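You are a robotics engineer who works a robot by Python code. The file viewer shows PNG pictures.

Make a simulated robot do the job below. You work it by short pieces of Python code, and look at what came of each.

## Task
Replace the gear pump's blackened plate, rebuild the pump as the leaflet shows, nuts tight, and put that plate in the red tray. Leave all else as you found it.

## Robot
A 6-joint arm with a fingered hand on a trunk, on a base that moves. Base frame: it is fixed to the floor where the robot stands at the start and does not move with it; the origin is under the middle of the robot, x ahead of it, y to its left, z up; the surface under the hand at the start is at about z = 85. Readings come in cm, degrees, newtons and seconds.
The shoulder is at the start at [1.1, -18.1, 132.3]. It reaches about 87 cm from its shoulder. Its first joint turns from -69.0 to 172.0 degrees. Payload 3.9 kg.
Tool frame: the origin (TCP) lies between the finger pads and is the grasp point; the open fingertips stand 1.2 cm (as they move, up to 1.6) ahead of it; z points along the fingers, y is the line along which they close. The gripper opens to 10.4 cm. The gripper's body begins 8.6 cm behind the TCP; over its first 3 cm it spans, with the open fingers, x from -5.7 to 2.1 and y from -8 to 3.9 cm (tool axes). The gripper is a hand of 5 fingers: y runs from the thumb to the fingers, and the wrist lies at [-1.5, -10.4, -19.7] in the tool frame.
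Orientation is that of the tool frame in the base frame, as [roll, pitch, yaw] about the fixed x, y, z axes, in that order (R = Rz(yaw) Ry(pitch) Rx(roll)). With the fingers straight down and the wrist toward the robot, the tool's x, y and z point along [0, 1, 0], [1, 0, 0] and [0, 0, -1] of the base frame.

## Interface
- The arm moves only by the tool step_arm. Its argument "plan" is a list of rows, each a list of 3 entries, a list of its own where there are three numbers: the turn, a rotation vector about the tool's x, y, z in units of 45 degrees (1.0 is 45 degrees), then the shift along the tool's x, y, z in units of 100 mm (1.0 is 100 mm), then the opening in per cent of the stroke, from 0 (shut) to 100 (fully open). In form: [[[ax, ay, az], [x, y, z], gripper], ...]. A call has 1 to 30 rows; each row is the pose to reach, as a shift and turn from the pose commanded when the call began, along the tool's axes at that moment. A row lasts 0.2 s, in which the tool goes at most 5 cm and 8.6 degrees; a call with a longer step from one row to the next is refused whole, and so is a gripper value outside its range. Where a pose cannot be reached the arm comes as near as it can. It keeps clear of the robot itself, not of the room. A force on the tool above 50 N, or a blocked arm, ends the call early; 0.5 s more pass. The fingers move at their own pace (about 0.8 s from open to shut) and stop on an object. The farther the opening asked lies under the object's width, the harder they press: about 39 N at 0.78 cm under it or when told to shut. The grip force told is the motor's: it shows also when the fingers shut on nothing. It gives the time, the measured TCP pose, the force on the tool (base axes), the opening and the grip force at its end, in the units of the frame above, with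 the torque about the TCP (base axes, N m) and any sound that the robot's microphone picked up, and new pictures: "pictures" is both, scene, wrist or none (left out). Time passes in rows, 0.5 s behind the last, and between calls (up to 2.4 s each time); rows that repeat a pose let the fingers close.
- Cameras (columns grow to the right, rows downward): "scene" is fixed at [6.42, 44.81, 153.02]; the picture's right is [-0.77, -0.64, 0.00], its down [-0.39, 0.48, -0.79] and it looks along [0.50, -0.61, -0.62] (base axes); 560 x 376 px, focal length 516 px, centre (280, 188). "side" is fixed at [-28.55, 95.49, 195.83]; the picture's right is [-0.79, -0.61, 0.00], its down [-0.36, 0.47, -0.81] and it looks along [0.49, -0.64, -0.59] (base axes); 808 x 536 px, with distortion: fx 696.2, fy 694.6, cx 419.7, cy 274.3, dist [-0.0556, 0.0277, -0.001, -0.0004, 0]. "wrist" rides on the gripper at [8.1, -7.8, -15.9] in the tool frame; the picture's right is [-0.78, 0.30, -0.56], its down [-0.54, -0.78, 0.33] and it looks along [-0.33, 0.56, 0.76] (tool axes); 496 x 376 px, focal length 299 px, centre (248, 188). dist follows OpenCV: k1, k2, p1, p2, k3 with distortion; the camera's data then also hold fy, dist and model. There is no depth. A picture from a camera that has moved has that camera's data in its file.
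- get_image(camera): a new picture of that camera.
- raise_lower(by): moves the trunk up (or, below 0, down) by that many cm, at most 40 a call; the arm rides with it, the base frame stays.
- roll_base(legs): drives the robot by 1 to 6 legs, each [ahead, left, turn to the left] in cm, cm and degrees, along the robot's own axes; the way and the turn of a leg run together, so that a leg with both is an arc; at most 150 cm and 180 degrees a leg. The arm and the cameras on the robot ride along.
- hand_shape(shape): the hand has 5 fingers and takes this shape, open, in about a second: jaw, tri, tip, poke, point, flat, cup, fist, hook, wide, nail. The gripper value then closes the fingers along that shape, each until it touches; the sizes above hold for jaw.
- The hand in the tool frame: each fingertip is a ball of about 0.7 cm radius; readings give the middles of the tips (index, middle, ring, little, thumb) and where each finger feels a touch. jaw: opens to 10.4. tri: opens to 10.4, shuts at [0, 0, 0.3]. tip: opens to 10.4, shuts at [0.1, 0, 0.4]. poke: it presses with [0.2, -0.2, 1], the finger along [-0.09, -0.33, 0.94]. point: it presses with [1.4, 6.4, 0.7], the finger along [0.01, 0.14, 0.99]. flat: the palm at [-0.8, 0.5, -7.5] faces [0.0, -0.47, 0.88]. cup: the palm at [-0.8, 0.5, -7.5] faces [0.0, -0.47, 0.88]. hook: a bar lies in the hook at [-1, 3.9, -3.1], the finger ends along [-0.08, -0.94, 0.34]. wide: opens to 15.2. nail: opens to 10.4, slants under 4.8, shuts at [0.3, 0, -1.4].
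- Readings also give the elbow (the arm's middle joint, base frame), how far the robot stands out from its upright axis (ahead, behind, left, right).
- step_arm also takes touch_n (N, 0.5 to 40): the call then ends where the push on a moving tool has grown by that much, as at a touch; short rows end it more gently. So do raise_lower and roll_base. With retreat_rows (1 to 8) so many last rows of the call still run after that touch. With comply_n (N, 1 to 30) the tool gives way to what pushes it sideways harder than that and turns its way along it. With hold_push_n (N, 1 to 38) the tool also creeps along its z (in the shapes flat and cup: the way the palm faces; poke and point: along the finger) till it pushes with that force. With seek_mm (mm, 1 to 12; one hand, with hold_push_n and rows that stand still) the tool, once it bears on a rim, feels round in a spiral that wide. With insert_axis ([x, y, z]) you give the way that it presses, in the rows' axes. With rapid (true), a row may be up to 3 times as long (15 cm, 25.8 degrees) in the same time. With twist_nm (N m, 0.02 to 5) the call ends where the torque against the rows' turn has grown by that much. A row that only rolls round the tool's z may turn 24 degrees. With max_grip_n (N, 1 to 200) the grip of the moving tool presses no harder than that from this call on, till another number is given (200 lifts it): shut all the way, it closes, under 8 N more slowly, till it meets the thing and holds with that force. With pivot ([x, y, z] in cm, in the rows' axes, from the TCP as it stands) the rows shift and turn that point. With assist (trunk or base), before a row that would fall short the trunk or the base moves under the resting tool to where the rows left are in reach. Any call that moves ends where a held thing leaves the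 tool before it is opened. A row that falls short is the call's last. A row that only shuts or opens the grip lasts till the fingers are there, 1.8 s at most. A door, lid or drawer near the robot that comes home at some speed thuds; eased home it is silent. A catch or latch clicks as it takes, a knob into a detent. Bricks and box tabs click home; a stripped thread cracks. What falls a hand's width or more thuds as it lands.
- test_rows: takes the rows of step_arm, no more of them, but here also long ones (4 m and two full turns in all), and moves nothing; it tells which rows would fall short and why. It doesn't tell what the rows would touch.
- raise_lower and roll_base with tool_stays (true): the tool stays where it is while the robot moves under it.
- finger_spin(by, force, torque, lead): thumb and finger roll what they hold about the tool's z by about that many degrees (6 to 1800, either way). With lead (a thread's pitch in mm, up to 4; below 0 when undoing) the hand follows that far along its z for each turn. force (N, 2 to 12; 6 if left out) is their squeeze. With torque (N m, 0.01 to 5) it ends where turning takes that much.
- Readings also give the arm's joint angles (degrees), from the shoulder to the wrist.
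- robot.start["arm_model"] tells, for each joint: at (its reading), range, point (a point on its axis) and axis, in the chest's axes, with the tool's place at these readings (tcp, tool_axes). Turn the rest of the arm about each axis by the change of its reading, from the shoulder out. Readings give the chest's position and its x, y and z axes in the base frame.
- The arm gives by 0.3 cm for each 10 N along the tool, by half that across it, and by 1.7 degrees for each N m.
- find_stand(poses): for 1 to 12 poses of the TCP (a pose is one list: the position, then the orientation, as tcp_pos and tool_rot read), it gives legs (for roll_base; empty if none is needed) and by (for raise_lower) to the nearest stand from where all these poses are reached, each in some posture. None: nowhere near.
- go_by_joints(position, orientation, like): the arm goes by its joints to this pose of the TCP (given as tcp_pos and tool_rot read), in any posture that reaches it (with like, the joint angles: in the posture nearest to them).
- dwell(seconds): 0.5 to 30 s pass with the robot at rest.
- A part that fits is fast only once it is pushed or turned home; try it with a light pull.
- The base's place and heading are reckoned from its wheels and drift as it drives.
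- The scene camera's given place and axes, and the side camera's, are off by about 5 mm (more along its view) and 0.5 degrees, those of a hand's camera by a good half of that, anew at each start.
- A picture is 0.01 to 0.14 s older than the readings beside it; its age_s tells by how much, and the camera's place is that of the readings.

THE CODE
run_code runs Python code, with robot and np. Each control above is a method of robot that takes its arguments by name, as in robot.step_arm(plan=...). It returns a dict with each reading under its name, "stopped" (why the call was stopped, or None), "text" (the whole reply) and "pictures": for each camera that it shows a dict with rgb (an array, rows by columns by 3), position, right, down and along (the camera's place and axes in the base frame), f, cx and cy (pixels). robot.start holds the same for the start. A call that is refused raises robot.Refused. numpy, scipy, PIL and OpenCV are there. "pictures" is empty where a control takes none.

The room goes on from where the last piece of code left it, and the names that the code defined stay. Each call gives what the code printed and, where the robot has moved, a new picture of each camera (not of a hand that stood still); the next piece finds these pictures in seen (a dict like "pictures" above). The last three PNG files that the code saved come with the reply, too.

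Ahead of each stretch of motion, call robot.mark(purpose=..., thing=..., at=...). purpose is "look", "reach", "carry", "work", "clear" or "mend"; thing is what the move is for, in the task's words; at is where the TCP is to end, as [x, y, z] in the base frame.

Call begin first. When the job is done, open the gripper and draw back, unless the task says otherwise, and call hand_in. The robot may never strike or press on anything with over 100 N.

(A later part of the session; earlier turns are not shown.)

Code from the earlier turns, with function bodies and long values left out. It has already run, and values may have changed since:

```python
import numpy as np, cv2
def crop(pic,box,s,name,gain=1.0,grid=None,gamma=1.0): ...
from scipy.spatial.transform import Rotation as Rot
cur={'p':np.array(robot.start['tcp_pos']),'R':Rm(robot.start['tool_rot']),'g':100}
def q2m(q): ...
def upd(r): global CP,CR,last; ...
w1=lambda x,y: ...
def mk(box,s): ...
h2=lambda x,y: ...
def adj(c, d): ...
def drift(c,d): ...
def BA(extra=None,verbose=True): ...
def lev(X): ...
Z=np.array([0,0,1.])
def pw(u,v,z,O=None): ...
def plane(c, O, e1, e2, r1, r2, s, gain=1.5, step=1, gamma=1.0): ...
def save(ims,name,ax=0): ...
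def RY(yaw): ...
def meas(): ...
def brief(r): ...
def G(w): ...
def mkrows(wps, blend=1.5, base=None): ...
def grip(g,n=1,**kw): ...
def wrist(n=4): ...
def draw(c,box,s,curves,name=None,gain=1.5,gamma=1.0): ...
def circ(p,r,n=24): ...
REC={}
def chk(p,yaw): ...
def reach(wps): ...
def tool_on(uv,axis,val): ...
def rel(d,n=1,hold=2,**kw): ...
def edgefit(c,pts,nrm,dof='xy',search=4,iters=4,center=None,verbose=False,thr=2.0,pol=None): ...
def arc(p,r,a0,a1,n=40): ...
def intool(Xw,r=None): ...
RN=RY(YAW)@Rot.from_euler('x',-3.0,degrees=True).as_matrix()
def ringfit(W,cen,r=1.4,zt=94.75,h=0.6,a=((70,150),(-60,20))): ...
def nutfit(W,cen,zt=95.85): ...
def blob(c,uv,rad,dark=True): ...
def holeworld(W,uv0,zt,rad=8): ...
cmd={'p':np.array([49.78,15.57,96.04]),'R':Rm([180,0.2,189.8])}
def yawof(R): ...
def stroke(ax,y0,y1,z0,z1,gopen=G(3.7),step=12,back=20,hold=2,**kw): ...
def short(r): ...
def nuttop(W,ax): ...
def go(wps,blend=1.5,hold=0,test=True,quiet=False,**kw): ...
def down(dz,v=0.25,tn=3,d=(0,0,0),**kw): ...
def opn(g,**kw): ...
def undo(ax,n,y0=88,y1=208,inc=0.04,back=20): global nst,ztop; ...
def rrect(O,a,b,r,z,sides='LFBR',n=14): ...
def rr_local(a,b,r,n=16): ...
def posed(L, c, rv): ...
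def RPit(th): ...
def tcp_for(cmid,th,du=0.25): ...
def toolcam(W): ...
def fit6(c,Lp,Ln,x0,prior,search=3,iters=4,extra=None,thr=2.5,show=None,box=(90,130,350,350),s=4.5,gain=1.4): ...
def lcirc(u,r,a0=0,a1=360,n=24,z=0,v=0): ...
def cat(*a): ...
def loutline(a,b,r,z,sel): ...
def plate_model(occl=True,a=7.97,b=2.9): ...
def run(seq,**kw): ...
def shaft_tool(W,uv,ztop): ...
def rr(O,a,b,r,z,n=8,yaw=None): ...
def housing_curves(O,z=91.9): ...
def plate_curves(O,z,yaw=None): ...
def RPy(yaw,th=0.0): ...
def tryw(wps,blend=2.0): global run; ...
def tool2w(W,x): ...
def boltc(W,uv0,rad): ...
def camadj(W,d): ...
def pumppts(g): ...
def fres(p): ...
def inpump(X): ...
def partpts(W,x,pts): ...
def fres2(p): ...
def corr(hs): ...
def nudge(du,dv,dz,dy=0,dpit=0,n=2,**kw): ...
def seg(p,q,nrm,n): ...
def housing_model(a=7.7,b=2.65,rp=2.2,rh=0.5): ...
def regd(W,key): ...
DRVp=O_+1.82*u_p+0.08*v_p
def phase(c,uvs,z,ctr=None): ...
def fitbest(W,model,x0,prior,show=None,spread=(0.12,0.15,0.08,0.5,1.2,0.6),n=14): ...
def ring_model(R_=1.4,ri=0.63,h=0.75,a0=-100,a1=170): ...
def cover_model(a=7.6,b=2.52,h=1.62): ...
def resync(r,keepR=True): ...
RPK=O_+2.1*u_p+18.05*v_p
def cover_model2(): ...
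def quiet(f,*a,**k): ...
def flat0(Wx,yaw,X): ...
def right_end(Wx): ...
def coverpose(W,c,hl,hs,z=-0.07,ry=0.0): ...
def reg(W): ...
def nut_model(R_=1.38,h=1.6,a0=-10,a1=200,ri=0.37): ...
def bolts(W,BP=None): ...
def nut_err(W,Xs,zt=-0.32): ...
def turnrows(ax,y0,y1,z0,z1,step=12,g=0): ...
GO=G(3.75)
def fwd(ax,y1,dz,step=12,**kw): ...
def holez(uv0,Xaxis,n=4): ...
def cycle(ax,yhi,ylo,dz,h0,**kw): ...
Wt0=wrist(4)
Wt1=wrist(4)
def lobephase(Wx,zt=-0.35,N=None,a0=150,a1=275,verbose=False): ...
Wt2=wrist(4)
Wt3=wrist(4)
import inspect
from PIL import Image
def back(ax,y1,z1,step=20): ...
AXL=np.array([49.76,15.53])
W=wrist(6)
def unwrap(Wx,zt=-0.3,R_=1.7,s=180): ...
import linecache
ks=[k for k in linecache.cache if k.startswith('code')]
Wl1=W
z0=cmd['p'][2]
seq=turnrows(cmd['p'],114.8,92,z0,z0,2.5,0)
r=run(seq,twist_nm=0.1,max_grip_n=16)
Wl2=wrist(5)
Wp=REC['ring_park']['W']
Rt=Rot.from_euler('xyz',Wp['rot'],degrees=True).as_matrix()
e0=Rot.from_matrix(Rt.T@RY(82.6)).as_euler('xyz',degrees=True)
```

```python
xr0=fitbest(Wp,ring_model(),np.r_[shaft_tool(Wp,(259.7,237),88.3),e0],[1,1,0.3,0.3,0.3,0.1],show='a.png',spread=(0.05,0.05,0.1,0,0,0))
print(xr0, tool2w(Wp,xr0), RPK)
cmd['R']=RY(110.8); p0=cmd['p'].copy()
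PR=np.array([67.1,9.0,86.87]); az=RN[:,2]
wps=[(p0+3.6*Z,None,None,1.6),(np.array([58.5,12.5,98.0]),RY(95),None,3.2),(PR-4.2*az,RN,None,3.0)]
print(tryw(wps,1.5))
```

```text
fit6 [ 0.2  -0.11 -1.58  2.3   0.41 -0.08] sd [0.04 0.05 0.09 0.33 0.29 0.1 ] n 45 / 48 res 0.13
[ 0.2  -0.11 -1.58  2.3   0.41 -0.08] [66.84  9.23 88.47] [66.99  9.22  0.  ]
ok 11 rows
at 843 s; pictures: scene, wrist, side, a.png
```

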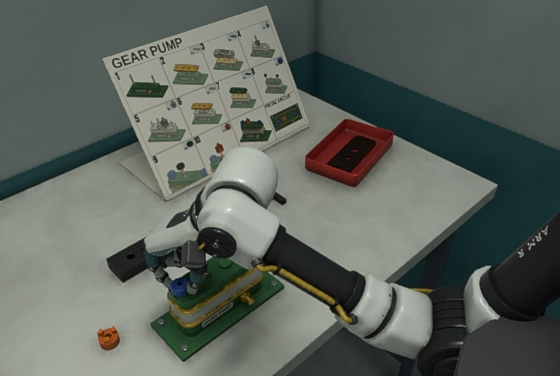

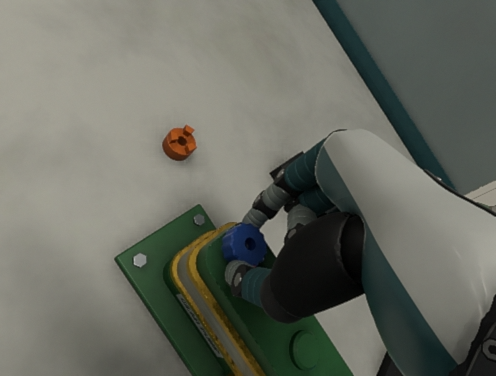

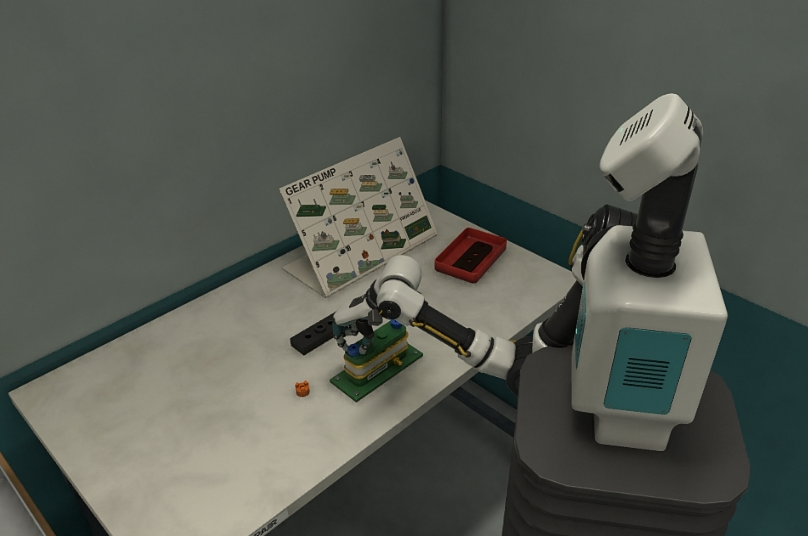

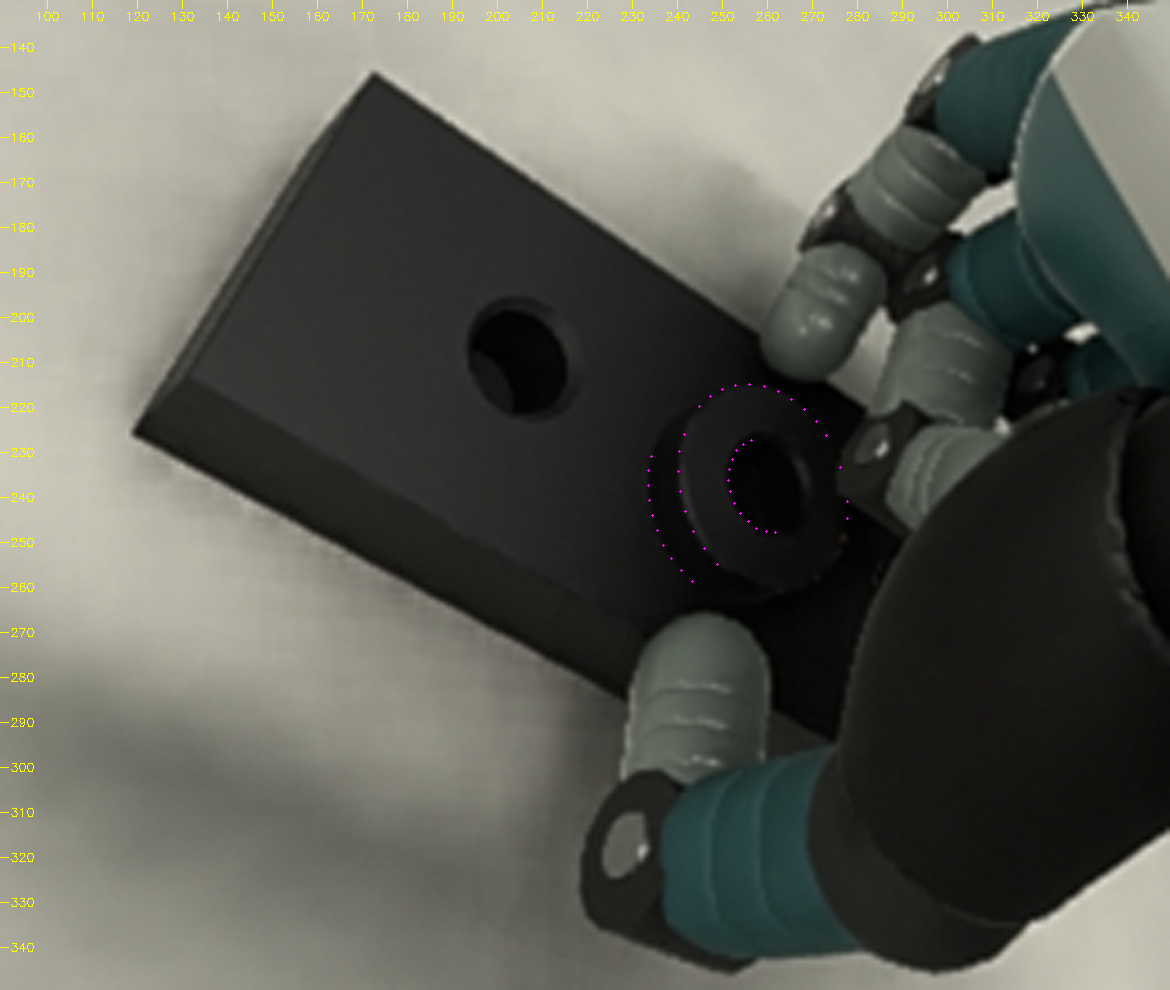

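```python
robot.mark(purpose='clear',thing='blue nut',at=list(p0+3.6*Z))
r=run([(p0,cmd['R'],GO)]); short(r)
robot.mark(purpose='reach',thing='black ring',at=list(PR))
r=go(wps,blend=1.5)
r=robot.hand_shape(shape='nail'); upd(r); cur['g']=100
r=go([(PR-2.8*az,RN,G(3.5),0.4)],blend=0.5); print(r['fingertips'])
W=wrist(4); Wr8=W
Rt=Rot.from_euler('xyz',W['rot'],degrees=True).as_matrix()
e0=Rot.from_matrix(Rt.T@RY(82.6)).as_euler('xyz',degrees=True)
xr=fitbest(W,ring_model(),np.r_[Rt.T@(np.array([66.9,9.2,88.4])-W['tcp']),e0],[1,1,0.3,0.3,0.3,0.1],show='w.png',spread=(0.15,0.15,0.1,0,0,0))
print(tool2w(W,xr))
```

```text
t 844.0 None [49.73, 15.67, 95.47] [179.9, -0.4, 110.2] F [0.09, 0.18, -0.27] T [0.0, 0.02, -0.02] w 4.0 0.1 {}
t 846.7 None [66.92, 8.91, 90.77] [177.1, -0.3, 82.3] F [0.2, -0.2, 0.1] T [0.02, -0.01, 0.01] w 3.99 0.0 {}
   meas-cmd [ 0.04 -0.12 -0.29] touch None
t 849.9 None [66.95, 8.97, 89.46] [177.1, -0.3, 82.4] F [0.5, 0.5, 0.3] T [-0.02, 0.01, -0.02] w 3.43 0.0 {}
   meas-cmd [-0.   -0.05 -0.21] touch None
[[0.17, 2.47, -1.34], [-0.89, -0.38, -4.68], [-2.55, -0.65, -5.62], [-3.67, -0.78, -6.22], [0.09, -2.53, -1.47]]
fit6 [ 0.26 -0.27  1.05  2.73 -0.59 -0.22] sd [0.04 0.05 0.1  0.32 0.39 0.1 ] n 48 / 48 res 0.24
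[66.77  9.26 88.4 ]
at 850 s; pictures: scene, wrist, side, w.png
```

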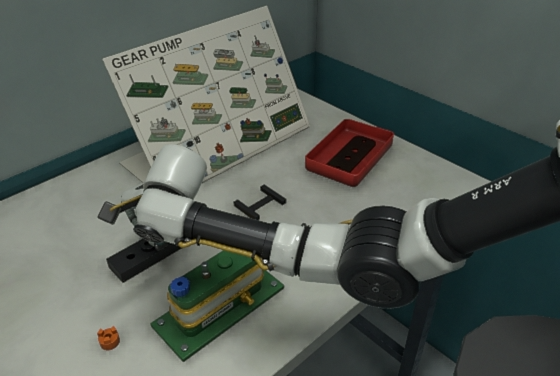

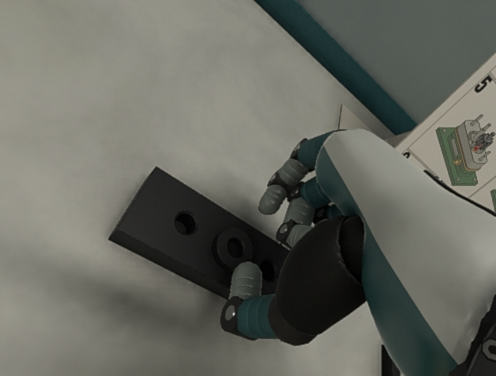

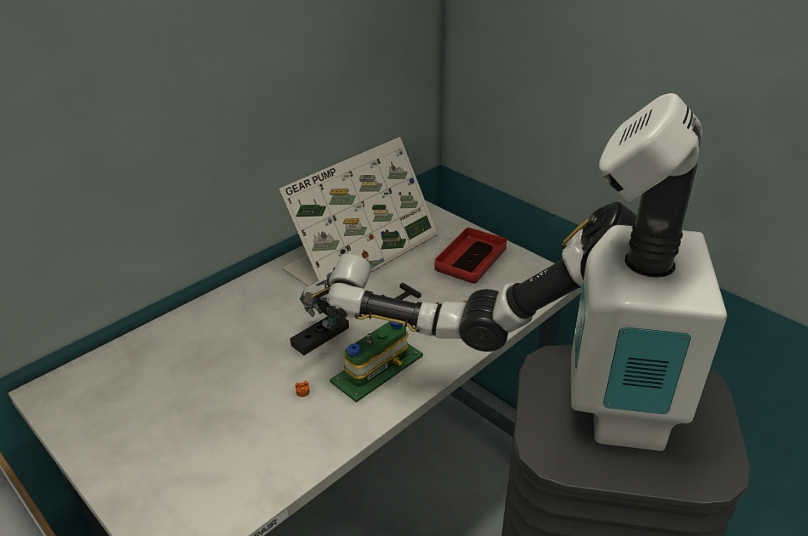

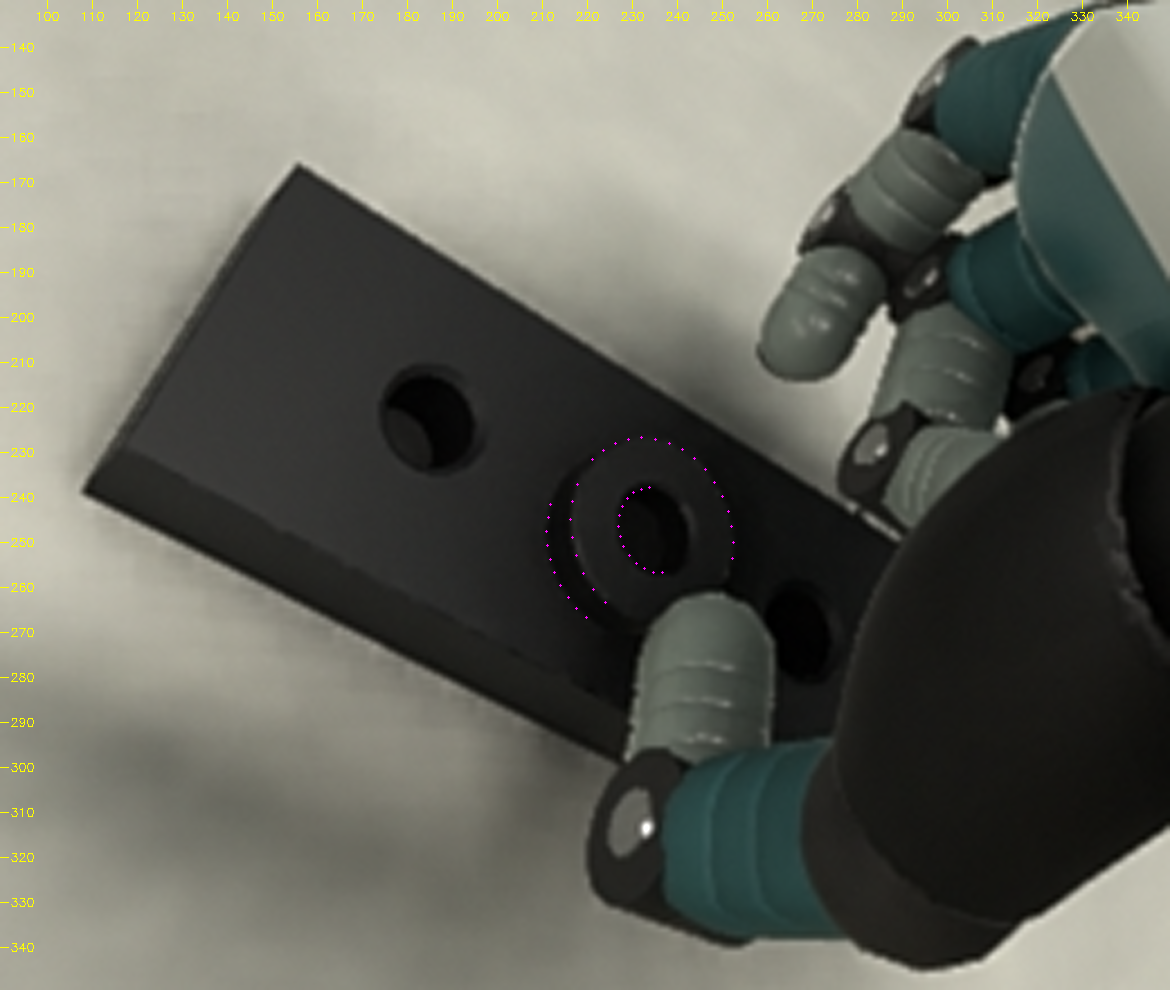

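```python
print(last['elbow'])
p0=cmd['p'].copy(); R0=cmd['R'].copy(); g=G(3.5)
dl=R0@np.array([0.06,-0.17,0]); az=R0[:,2]
seq=[(p0+dl*min(1,t/0.8)+az*t,R0,g) for t in [0.4,0.8,1.3,1.7,2.0,2.2,2.4,2.6,2.8,3.0,3.15]]
r=run(seq,touch_n=2.5); short(r); print(r['fingertips'],r.get('touch'), cmd['p'])
W=wrist(4); Wr9=W
xr=fitbest(W,ring_model(),np.r_[0.2,-0.1,-1.55,e0],[1,1,0.3,0.3,0.3,0.1],show='w.png',spread=(0.15,0.15,0.1,0,0,0))
print(tool2w(W,xr))
```

```text
[24.74, 3.25, 107.7]
t 852.6 stopped in row 11: the force on the tool changed by as much as was asked; the commanded pose now lies on the row's line, as far along as the tool got [66.88, 8.88, 86.77] [177.1, -0.3, 82.4] F [0.3, 0.0, 0.8] T [-0.01, 0.0, -0.01] w 3.46 0.0 {}
[[0.29, 2.51, -1.39], [-0.89, -0.38, -4.68], [-2.55, -0.65, -5.62], [-3.67, -0.78, -6.22], [0.09, -2.53, -1.47]] [None, None, None, None, [-0.09, -2.43, -0.67]] [66.94  9.08 86.77]
fit6 [ 0.31 -0.22 -1.71  2.72 -0.34 -0.22] sd [0.04 0.05 0.09 0.3  0.29 0.1 ] n 46 / 48 res 0.21
[66.62  9.21 88.47]
at 853 s; pictures: scene, wrist, side, w.png
```

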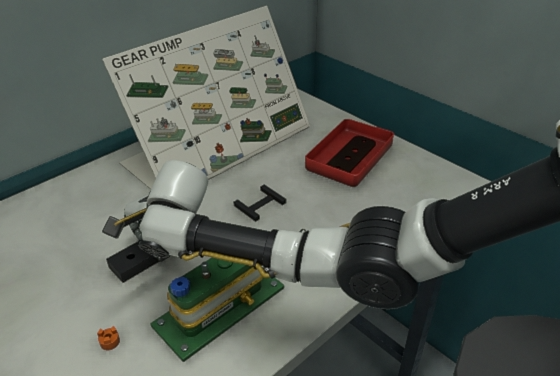

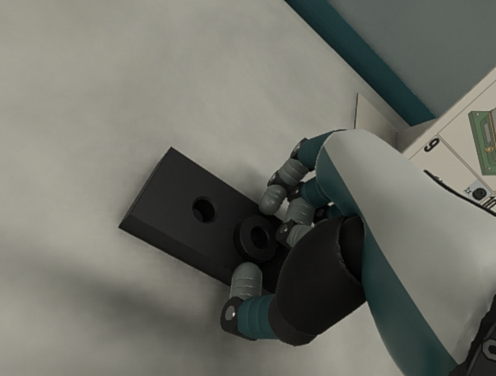

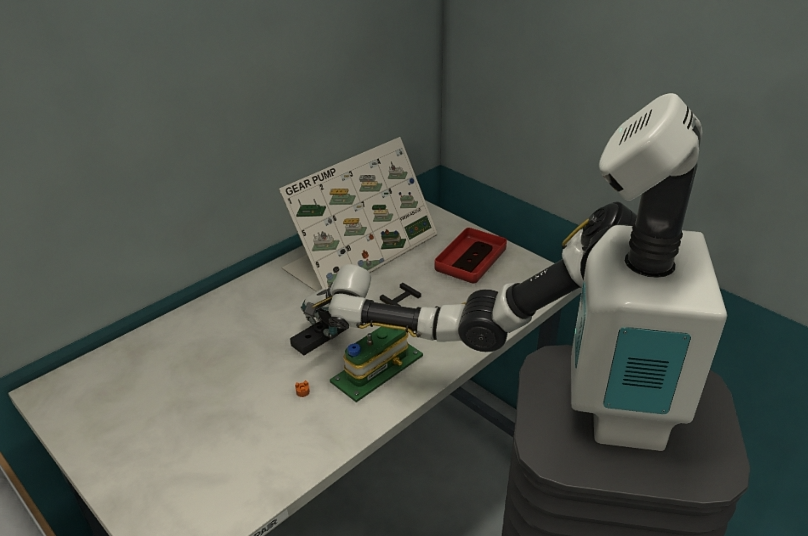

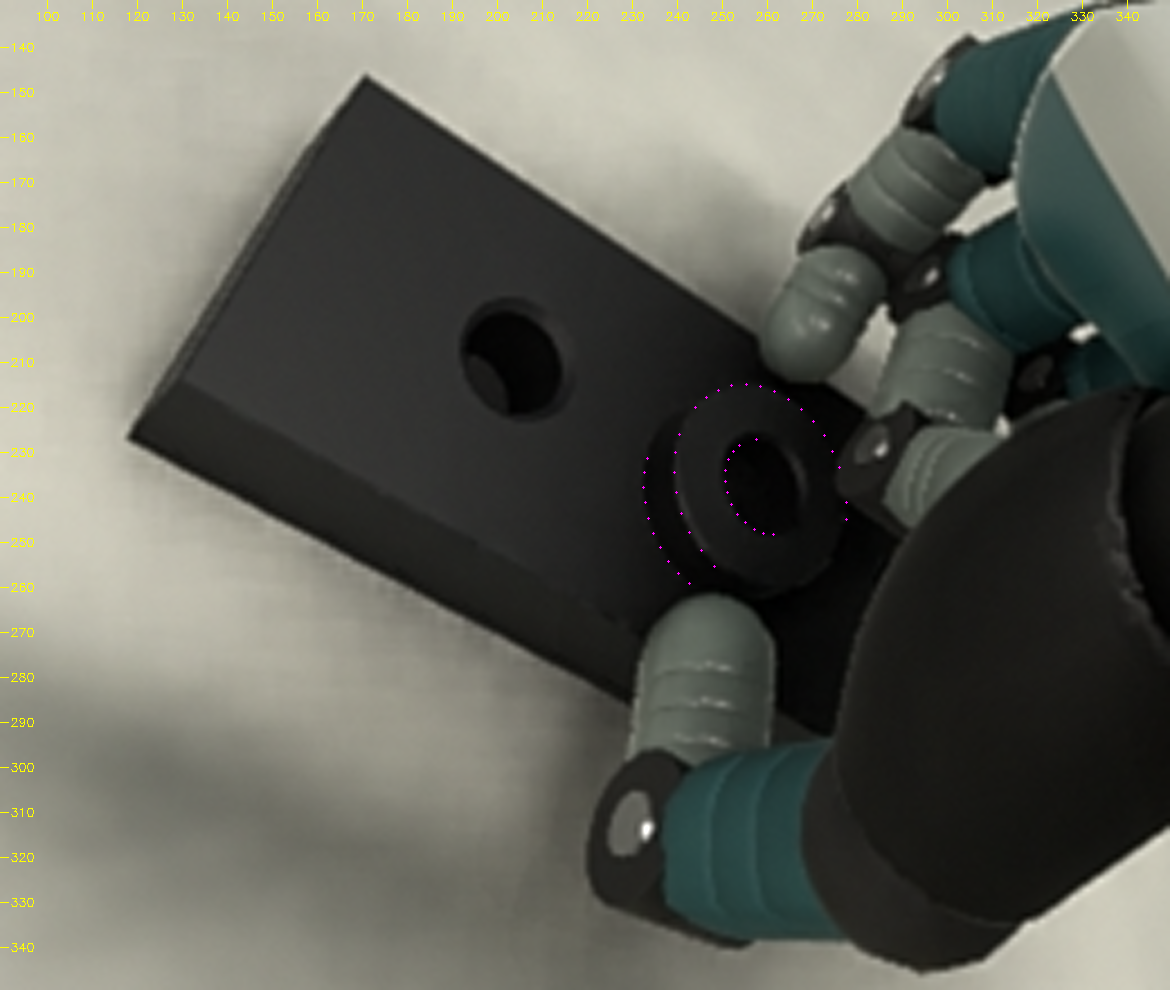

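```python
p1=cmd['p'].copy()
r=run([(p1,cmd['R'],0)]*4,max_grip_n=5,hold_push_n=3); short(r); print(r['fingertips'],r.get('touch')); print(r['text'].split('\n')[-1])
cmd['p']=cmd['p']-0.15*Z
tgt=np.array([DRVp[0],DRVp[1],93.2])
robot.mark(purpose='carry',thing='black ring',at=list(tgt))
p0=cmd['p'].copy()
r=run([(p0+dz*Z,cmd['R'],0) for dz in [0.5,1.3,2.1,2.9]]); short(r); print(r['fingertips'],r.get('touch'))
W=wrist(4); Wr10=W
xr=fitbest(W,ring_model(a1=175),np.array([0.25,-0.1,-1.55,2.5,0,0]),[1,1,0.3,3,3,0.1],show='w.png',spread=(0.05,0.05,0.1,1,1,0))
```

```text
t 854.8 None [66.9, 8.88, 86.72] [177.1, -0.3, 82.4] F [-0.11, -0.29, 3.26] T [0.02, 0.06, 0.0] w 2.32 5.1 {}
[[0.32, 1.95, -1.42], [-0.8, -0.32, -5.7], [-2.5, -0.54, -6.37], [-3.62, -0.6, -6.84], [0.16, -1.99, -1.51]] [[0.13, 1.4, -1.43], None, None, None, [0.13, -1.47, -1.24]]
chest axes: [[0.887, 0.4618, -0.0042], [-0.4618, 0.887, 0.0024], [0.0048, -0.0002, 1.0]]
t 856.1 None [67.05, 8.95, 89.51] [177.1, -0.3, 82.4] F [0.4, -0.8, 0.0] T [-0.03, -0.01, 0.03] w 2.32 4.7 {}
[[0.27, 1.77, -1.47], [-0.8, -0.32, -5.7], [-2.5, -0.54, -6.37], [-3.62, -0.6, -6.84], [0.16, -1.99, -1.51]] [[0.19, 1.45, -1.42], None, None, None, [0.24, -1.48, -1.41]]
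fit6 [ 0.25 -0.12 -1.51  2.52  1.32  0.  ] sd [0.06 0.07 0.12 0.96 0.89 0.1 ] n 45 / 48 res 0.14
at 856 s; pictures: scene, wrist, side, w.png
```

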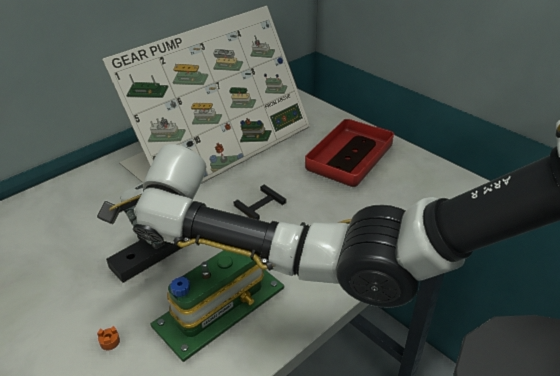

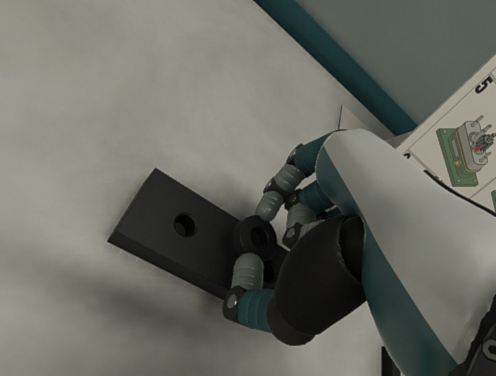

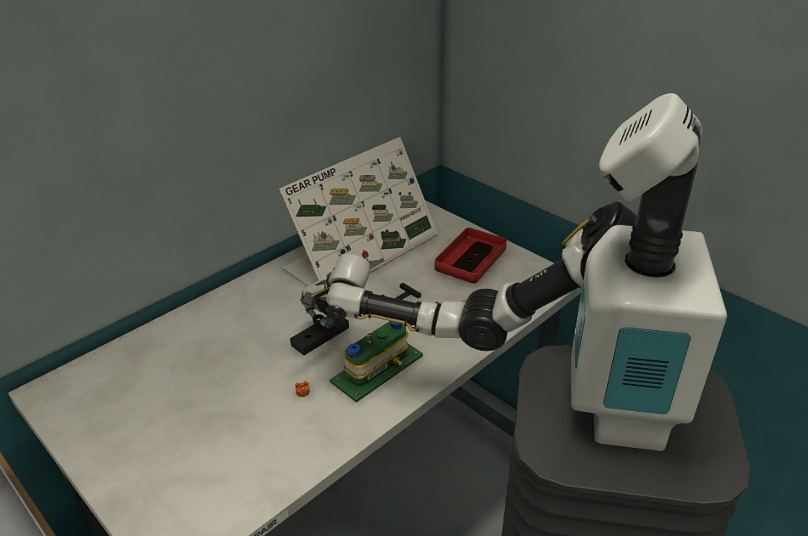

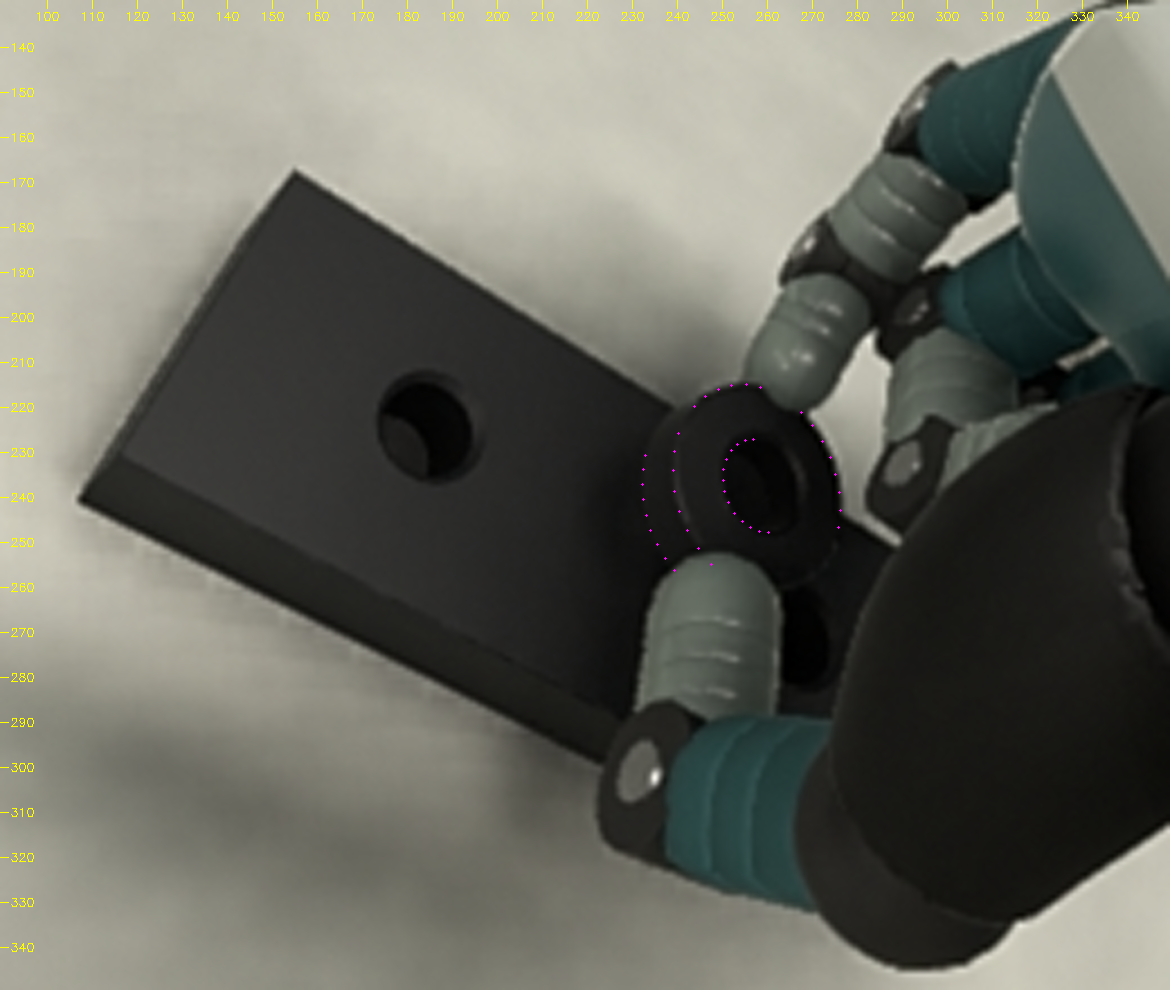

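```python
T=np.array([49.33,10.82,0]); p0=cmd['p'].copy()
wps=[(np.array([65.5,9.2,94.0]),None,None,2.0),(np.array([58,10.2,98.2]),None,None,2.8),(T+np.array([1.0,0,98.0]),None,None,2.4),(T+96.7*Z,None,None,0.7)]
print(tryw(wps,1.3))
r=go(wps,blend=1.3); print(r['fingertips'],r.get('touch'))
W=wrist(5); Wr11=W; c=reg(W)
xr=fitbest(W,ring_model(a1=175),np.array([0.25,-0.1,-1.55,2.5,0,0]),[1,1,0.3,3,3,0.1],show='a.png',spread=(0.05,0.05,0.1,1,1,0))
Rt=Rot.from_euler('xyz',c['rot'],degrees=True).as_matrix()
print('tcp reg',c['tcp'],c['rot'],'ring top',c['tcp']+Rt@xr[:3],'DRVp',DRVp)
Dp=np.array([DRVp[0],DRVp[1],0])
draw(c,np.array((200,195,300,295)),10,[circ(Dp+96.64*Z,0.45),circ(Dp+94.7*Z,0.6)],'w.png',2.0,0.8)
```

```text
ok 13 rows
t 859.0 None [49.14, 10.76, 96.83] [177.1, -0.2, 82.2] F [0.1, 0.6, 0.3] T [-0.03, 0.01, -0.03] w 2.32 5.1 {}
   meas-cmd [-0.19 -0.06  0.13] touch [[0.22, 1.4, -1.47], None, None, None, [0.17, -1.4, -1.38]]
[[0.27, 1.77, -1.47], [-0.8, -0.32, -5.7], [-2.5, -0.54, -6.37], [-3.62, -0.6, -6.84], [0.16, -1.99, -1.51]] [[0.22, 1.4, -1.47], None, None, None, [0.17, -1.4, -1.38]]
reg 3 [ 0.03 -0.07 -0.07  0.02 -0.04 -0.02]
fit6 [ 0.14 -0.01 -1.29  2.25  0.86  0.  ] sd [0.06 0.07 0.12 1.05 1.04 0.1 ] n 42 / 48 res 0.17
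tcp reg [49.21 10.83 96.8 ] [177.1   -0.36  82.36] ring top [49.16 10.97 98.1 ] DRVp [49.13 11.22  0.  ]
at 859 s; pictures: scene, wrist, side, a.png, w.png
```

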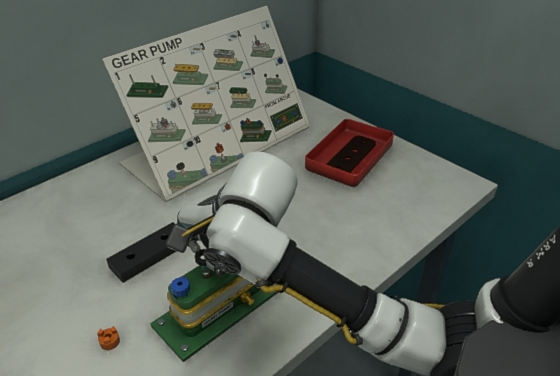

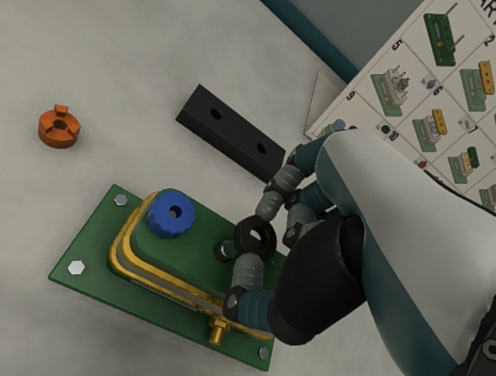

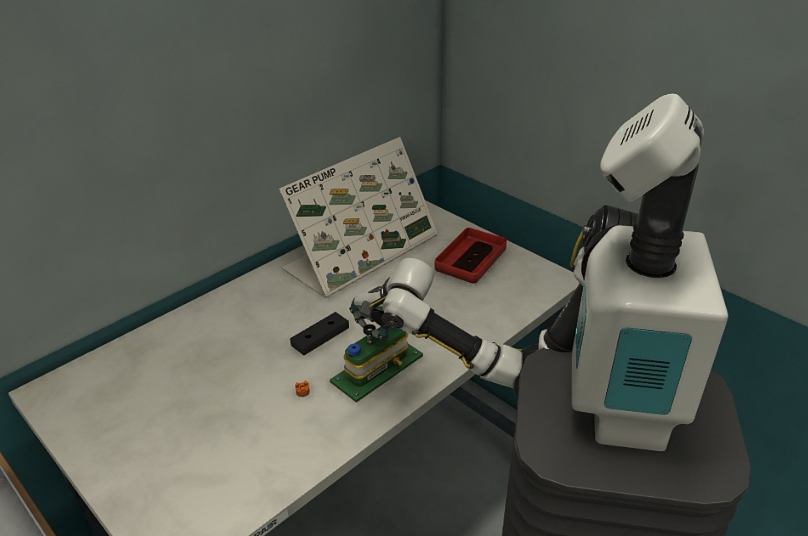

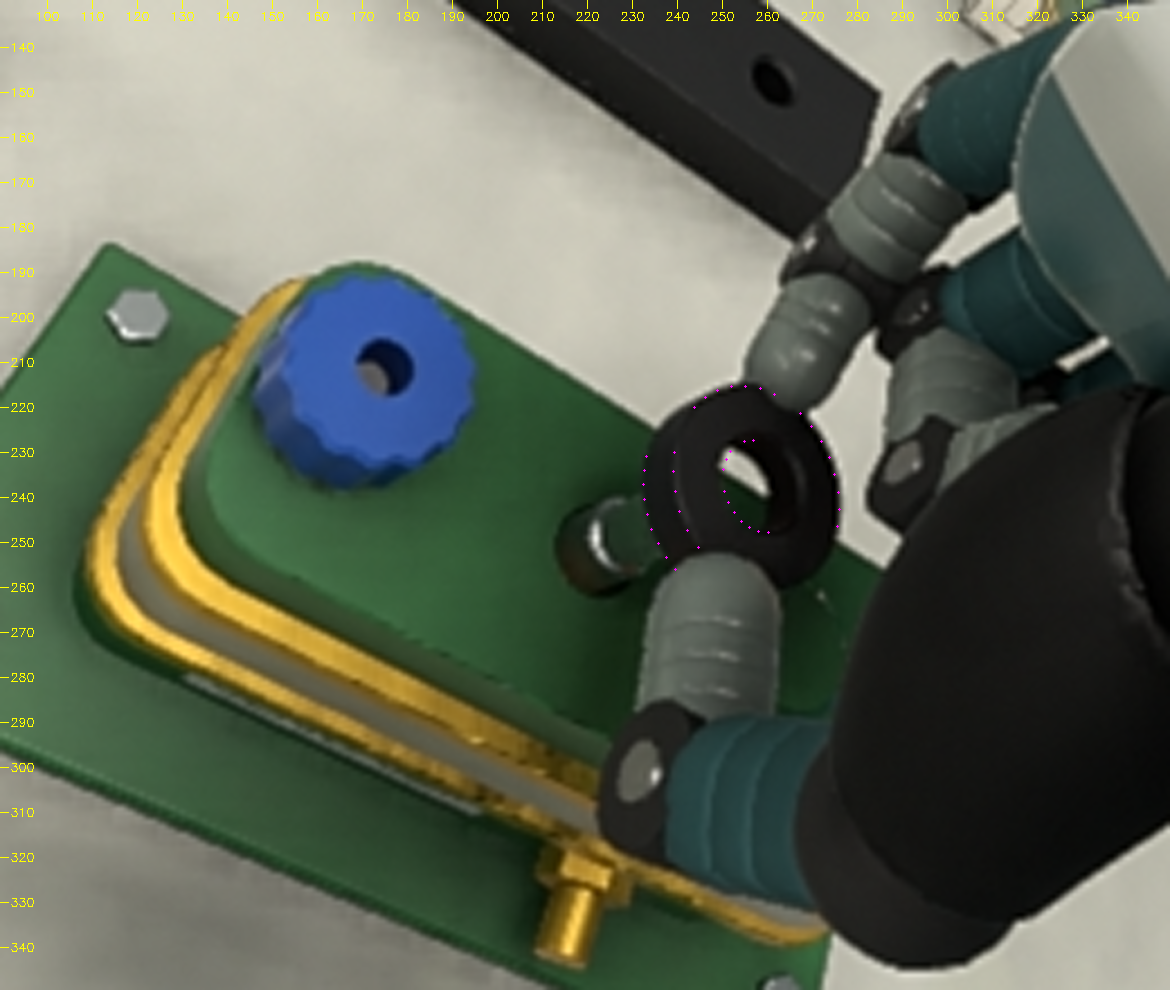

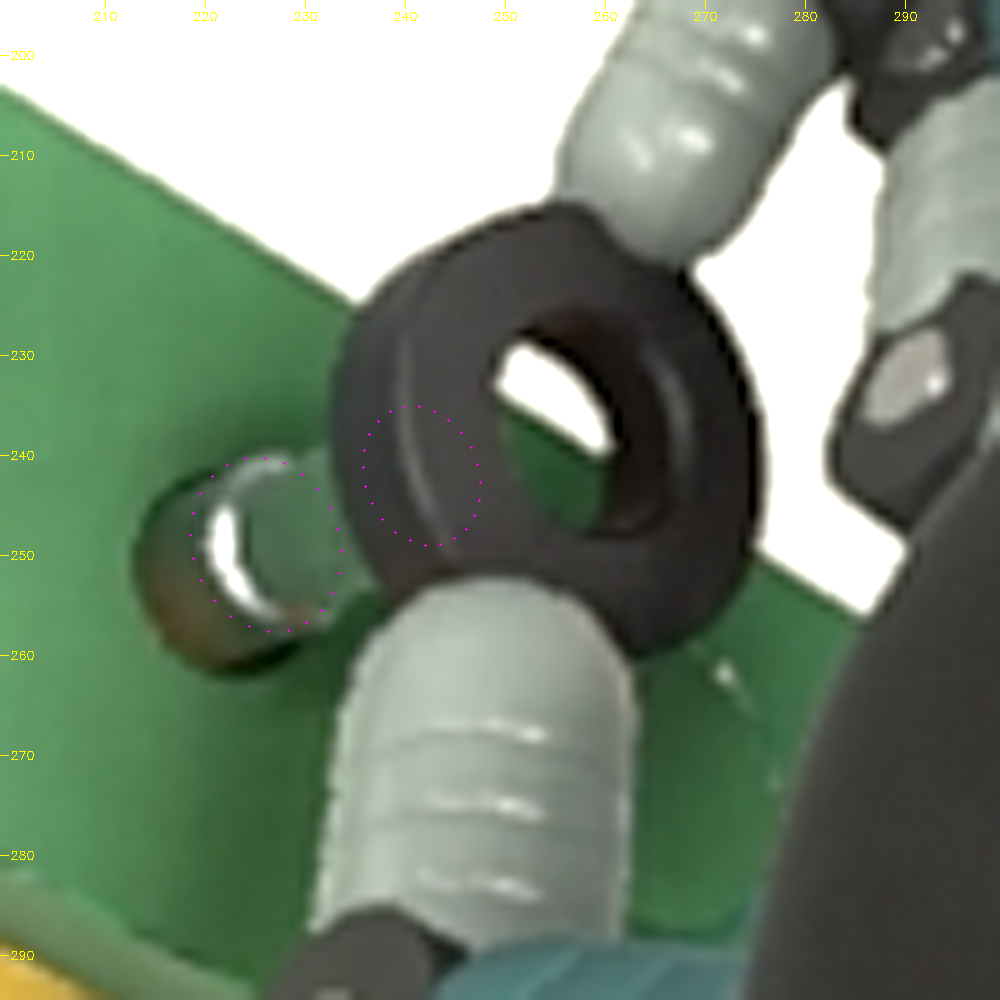

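```python
r=down(1.7,0.22,2.0,d=[-0.03,0.1,0]); print(cmd['p'])
W=wrist(5); Wr12=W; c=reg(W)
xr=fitbest(W,ring_model(a1=175),np.array([0.25,-0.1,-1.55,2.5,0,0]),[1,1,0.1,3,3,0.1],spread=(0.05,0.05,0.05,1,1,0))
Rt=Rot.from_euler('xyz',c['rot'],degrees=True).as_matrix()
print('tcp reg',c['tcp'],c['rot'],'ring top',c['tcp']+Rt@xr[:3],'DRVp',DRVp)
draw(c,np.array((200,195,300,295)),10,[circ(Dp+96.64*Z,0.45),circ(Dp+94.7*Z,0.6)],'w.png',2.0,0.8)
```

```text
t 861.2 None [49.16, 10.82, 95.18] [177.1, -0.2, 82.2] F [0.2, -0.5, 0.1] T [0.0, -0.02, 0.0] w 2.32 5.5 {}
   touch [[0.21, 1.44, -1.37], None, None, None, [0.26, -1.4, -1.38]]
[49.3  10.92 95.  ]
reg 3 [ 0.06 -0.05 -0.15  0.07 -0.07 -0.02]
fit6 [ 0.25 -0.15 -1.54  3.06  0.78  0.  ] sd [0.04 0.05 0.08 1.13 0.94 0.1 ] n 42 / 48 res 0.31
tcp reg [49.2  10.88 95.02] [177.    -0.45  82.32] ring top [49.01 11.15 96.55] DRVp [49.13 11.22  0.  ]
at 861 s; pictures: scene, wrist, side, w.png
```

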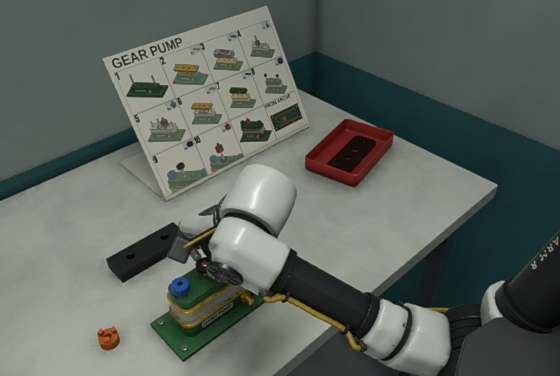

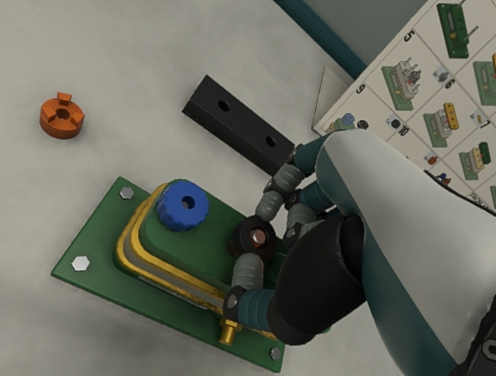

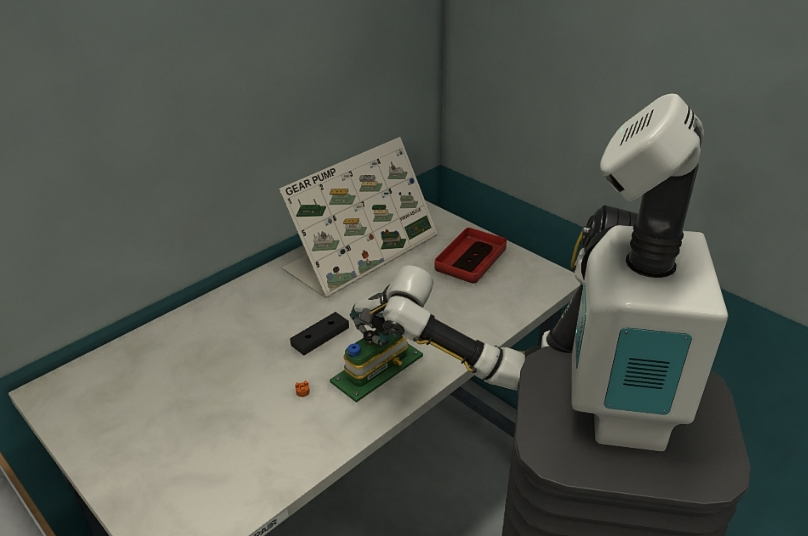

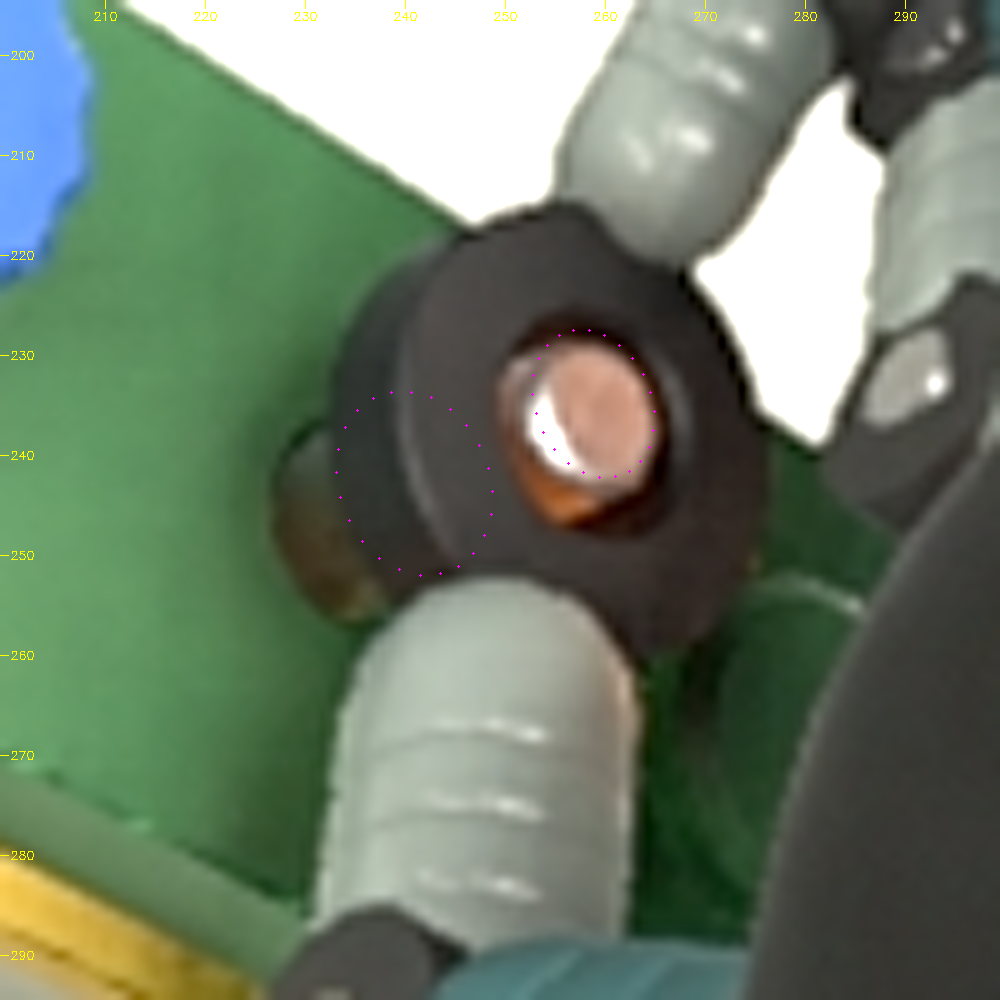

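```python
r=down(2.1,0.16,4.0,d=[0.05,0.01,0]); print(cmd['p'], r['fingertips'])
W=wrist(5); Wr13=W; c=reg(W)
xr=fitbest(W,ring_model(a1=175),np.array([0.25,-0.1,-1.55,2.5,0,0]),[1,1,0.15,3,3,0.1],spread=(0.05,0.05,0.05,1,1,0))
Rt=Rot.from_euler('xyz',c['rot'],degrees=True).as_matrix()
print('tcp reg',c['tcp'],c['rot'],'ring top',c['tcp']+Rt@xr[:3],'DRVp',DRVp)
draw(c,np.array((210,190,310,290)),10,[circ(Dp+96.64*Z,0.45),circ(Dp+94.72*Z,1.4),circ(Dp+93.97*Z,1.4)],'w.png',2.0,0.8)
```

```text
t 864.5 None [49.3, 10.61, 93.31] [177.0, -0.3, 82.2] F [-4.3, -2.8, 10.1] T [0.08, 0.13, 0.05] w 2.03 4.9 {}
   touch None
[49.35 10.93 92.9 ] [[0.16, 1.64, -1.36], [-0.8, -0.32, -5.7], [-2.5, -0.54, -6.37], [-3.72, -0.59, -6.92], [0.14, -1.9, -1.52]]
reg 3 [ 0.09 -0.02 -0.2   0.13 -0.1  -0.04]
fit6 [ 0.43 -0.06 -1.5   2.85 -1.35 -0.  ] sd [0.04 0.05 0.08 1.08 0.91 0.1 ] n 43 / 48 res 0.14
tcp reg [49.27 10.73 93.23] [176.93  -0.55  82.21] ring top [49.2  11.17 94.73] DRVp [49.13 11.22  0.  ]
at 865 s; pictures: scene, wrist, side, w.png
```

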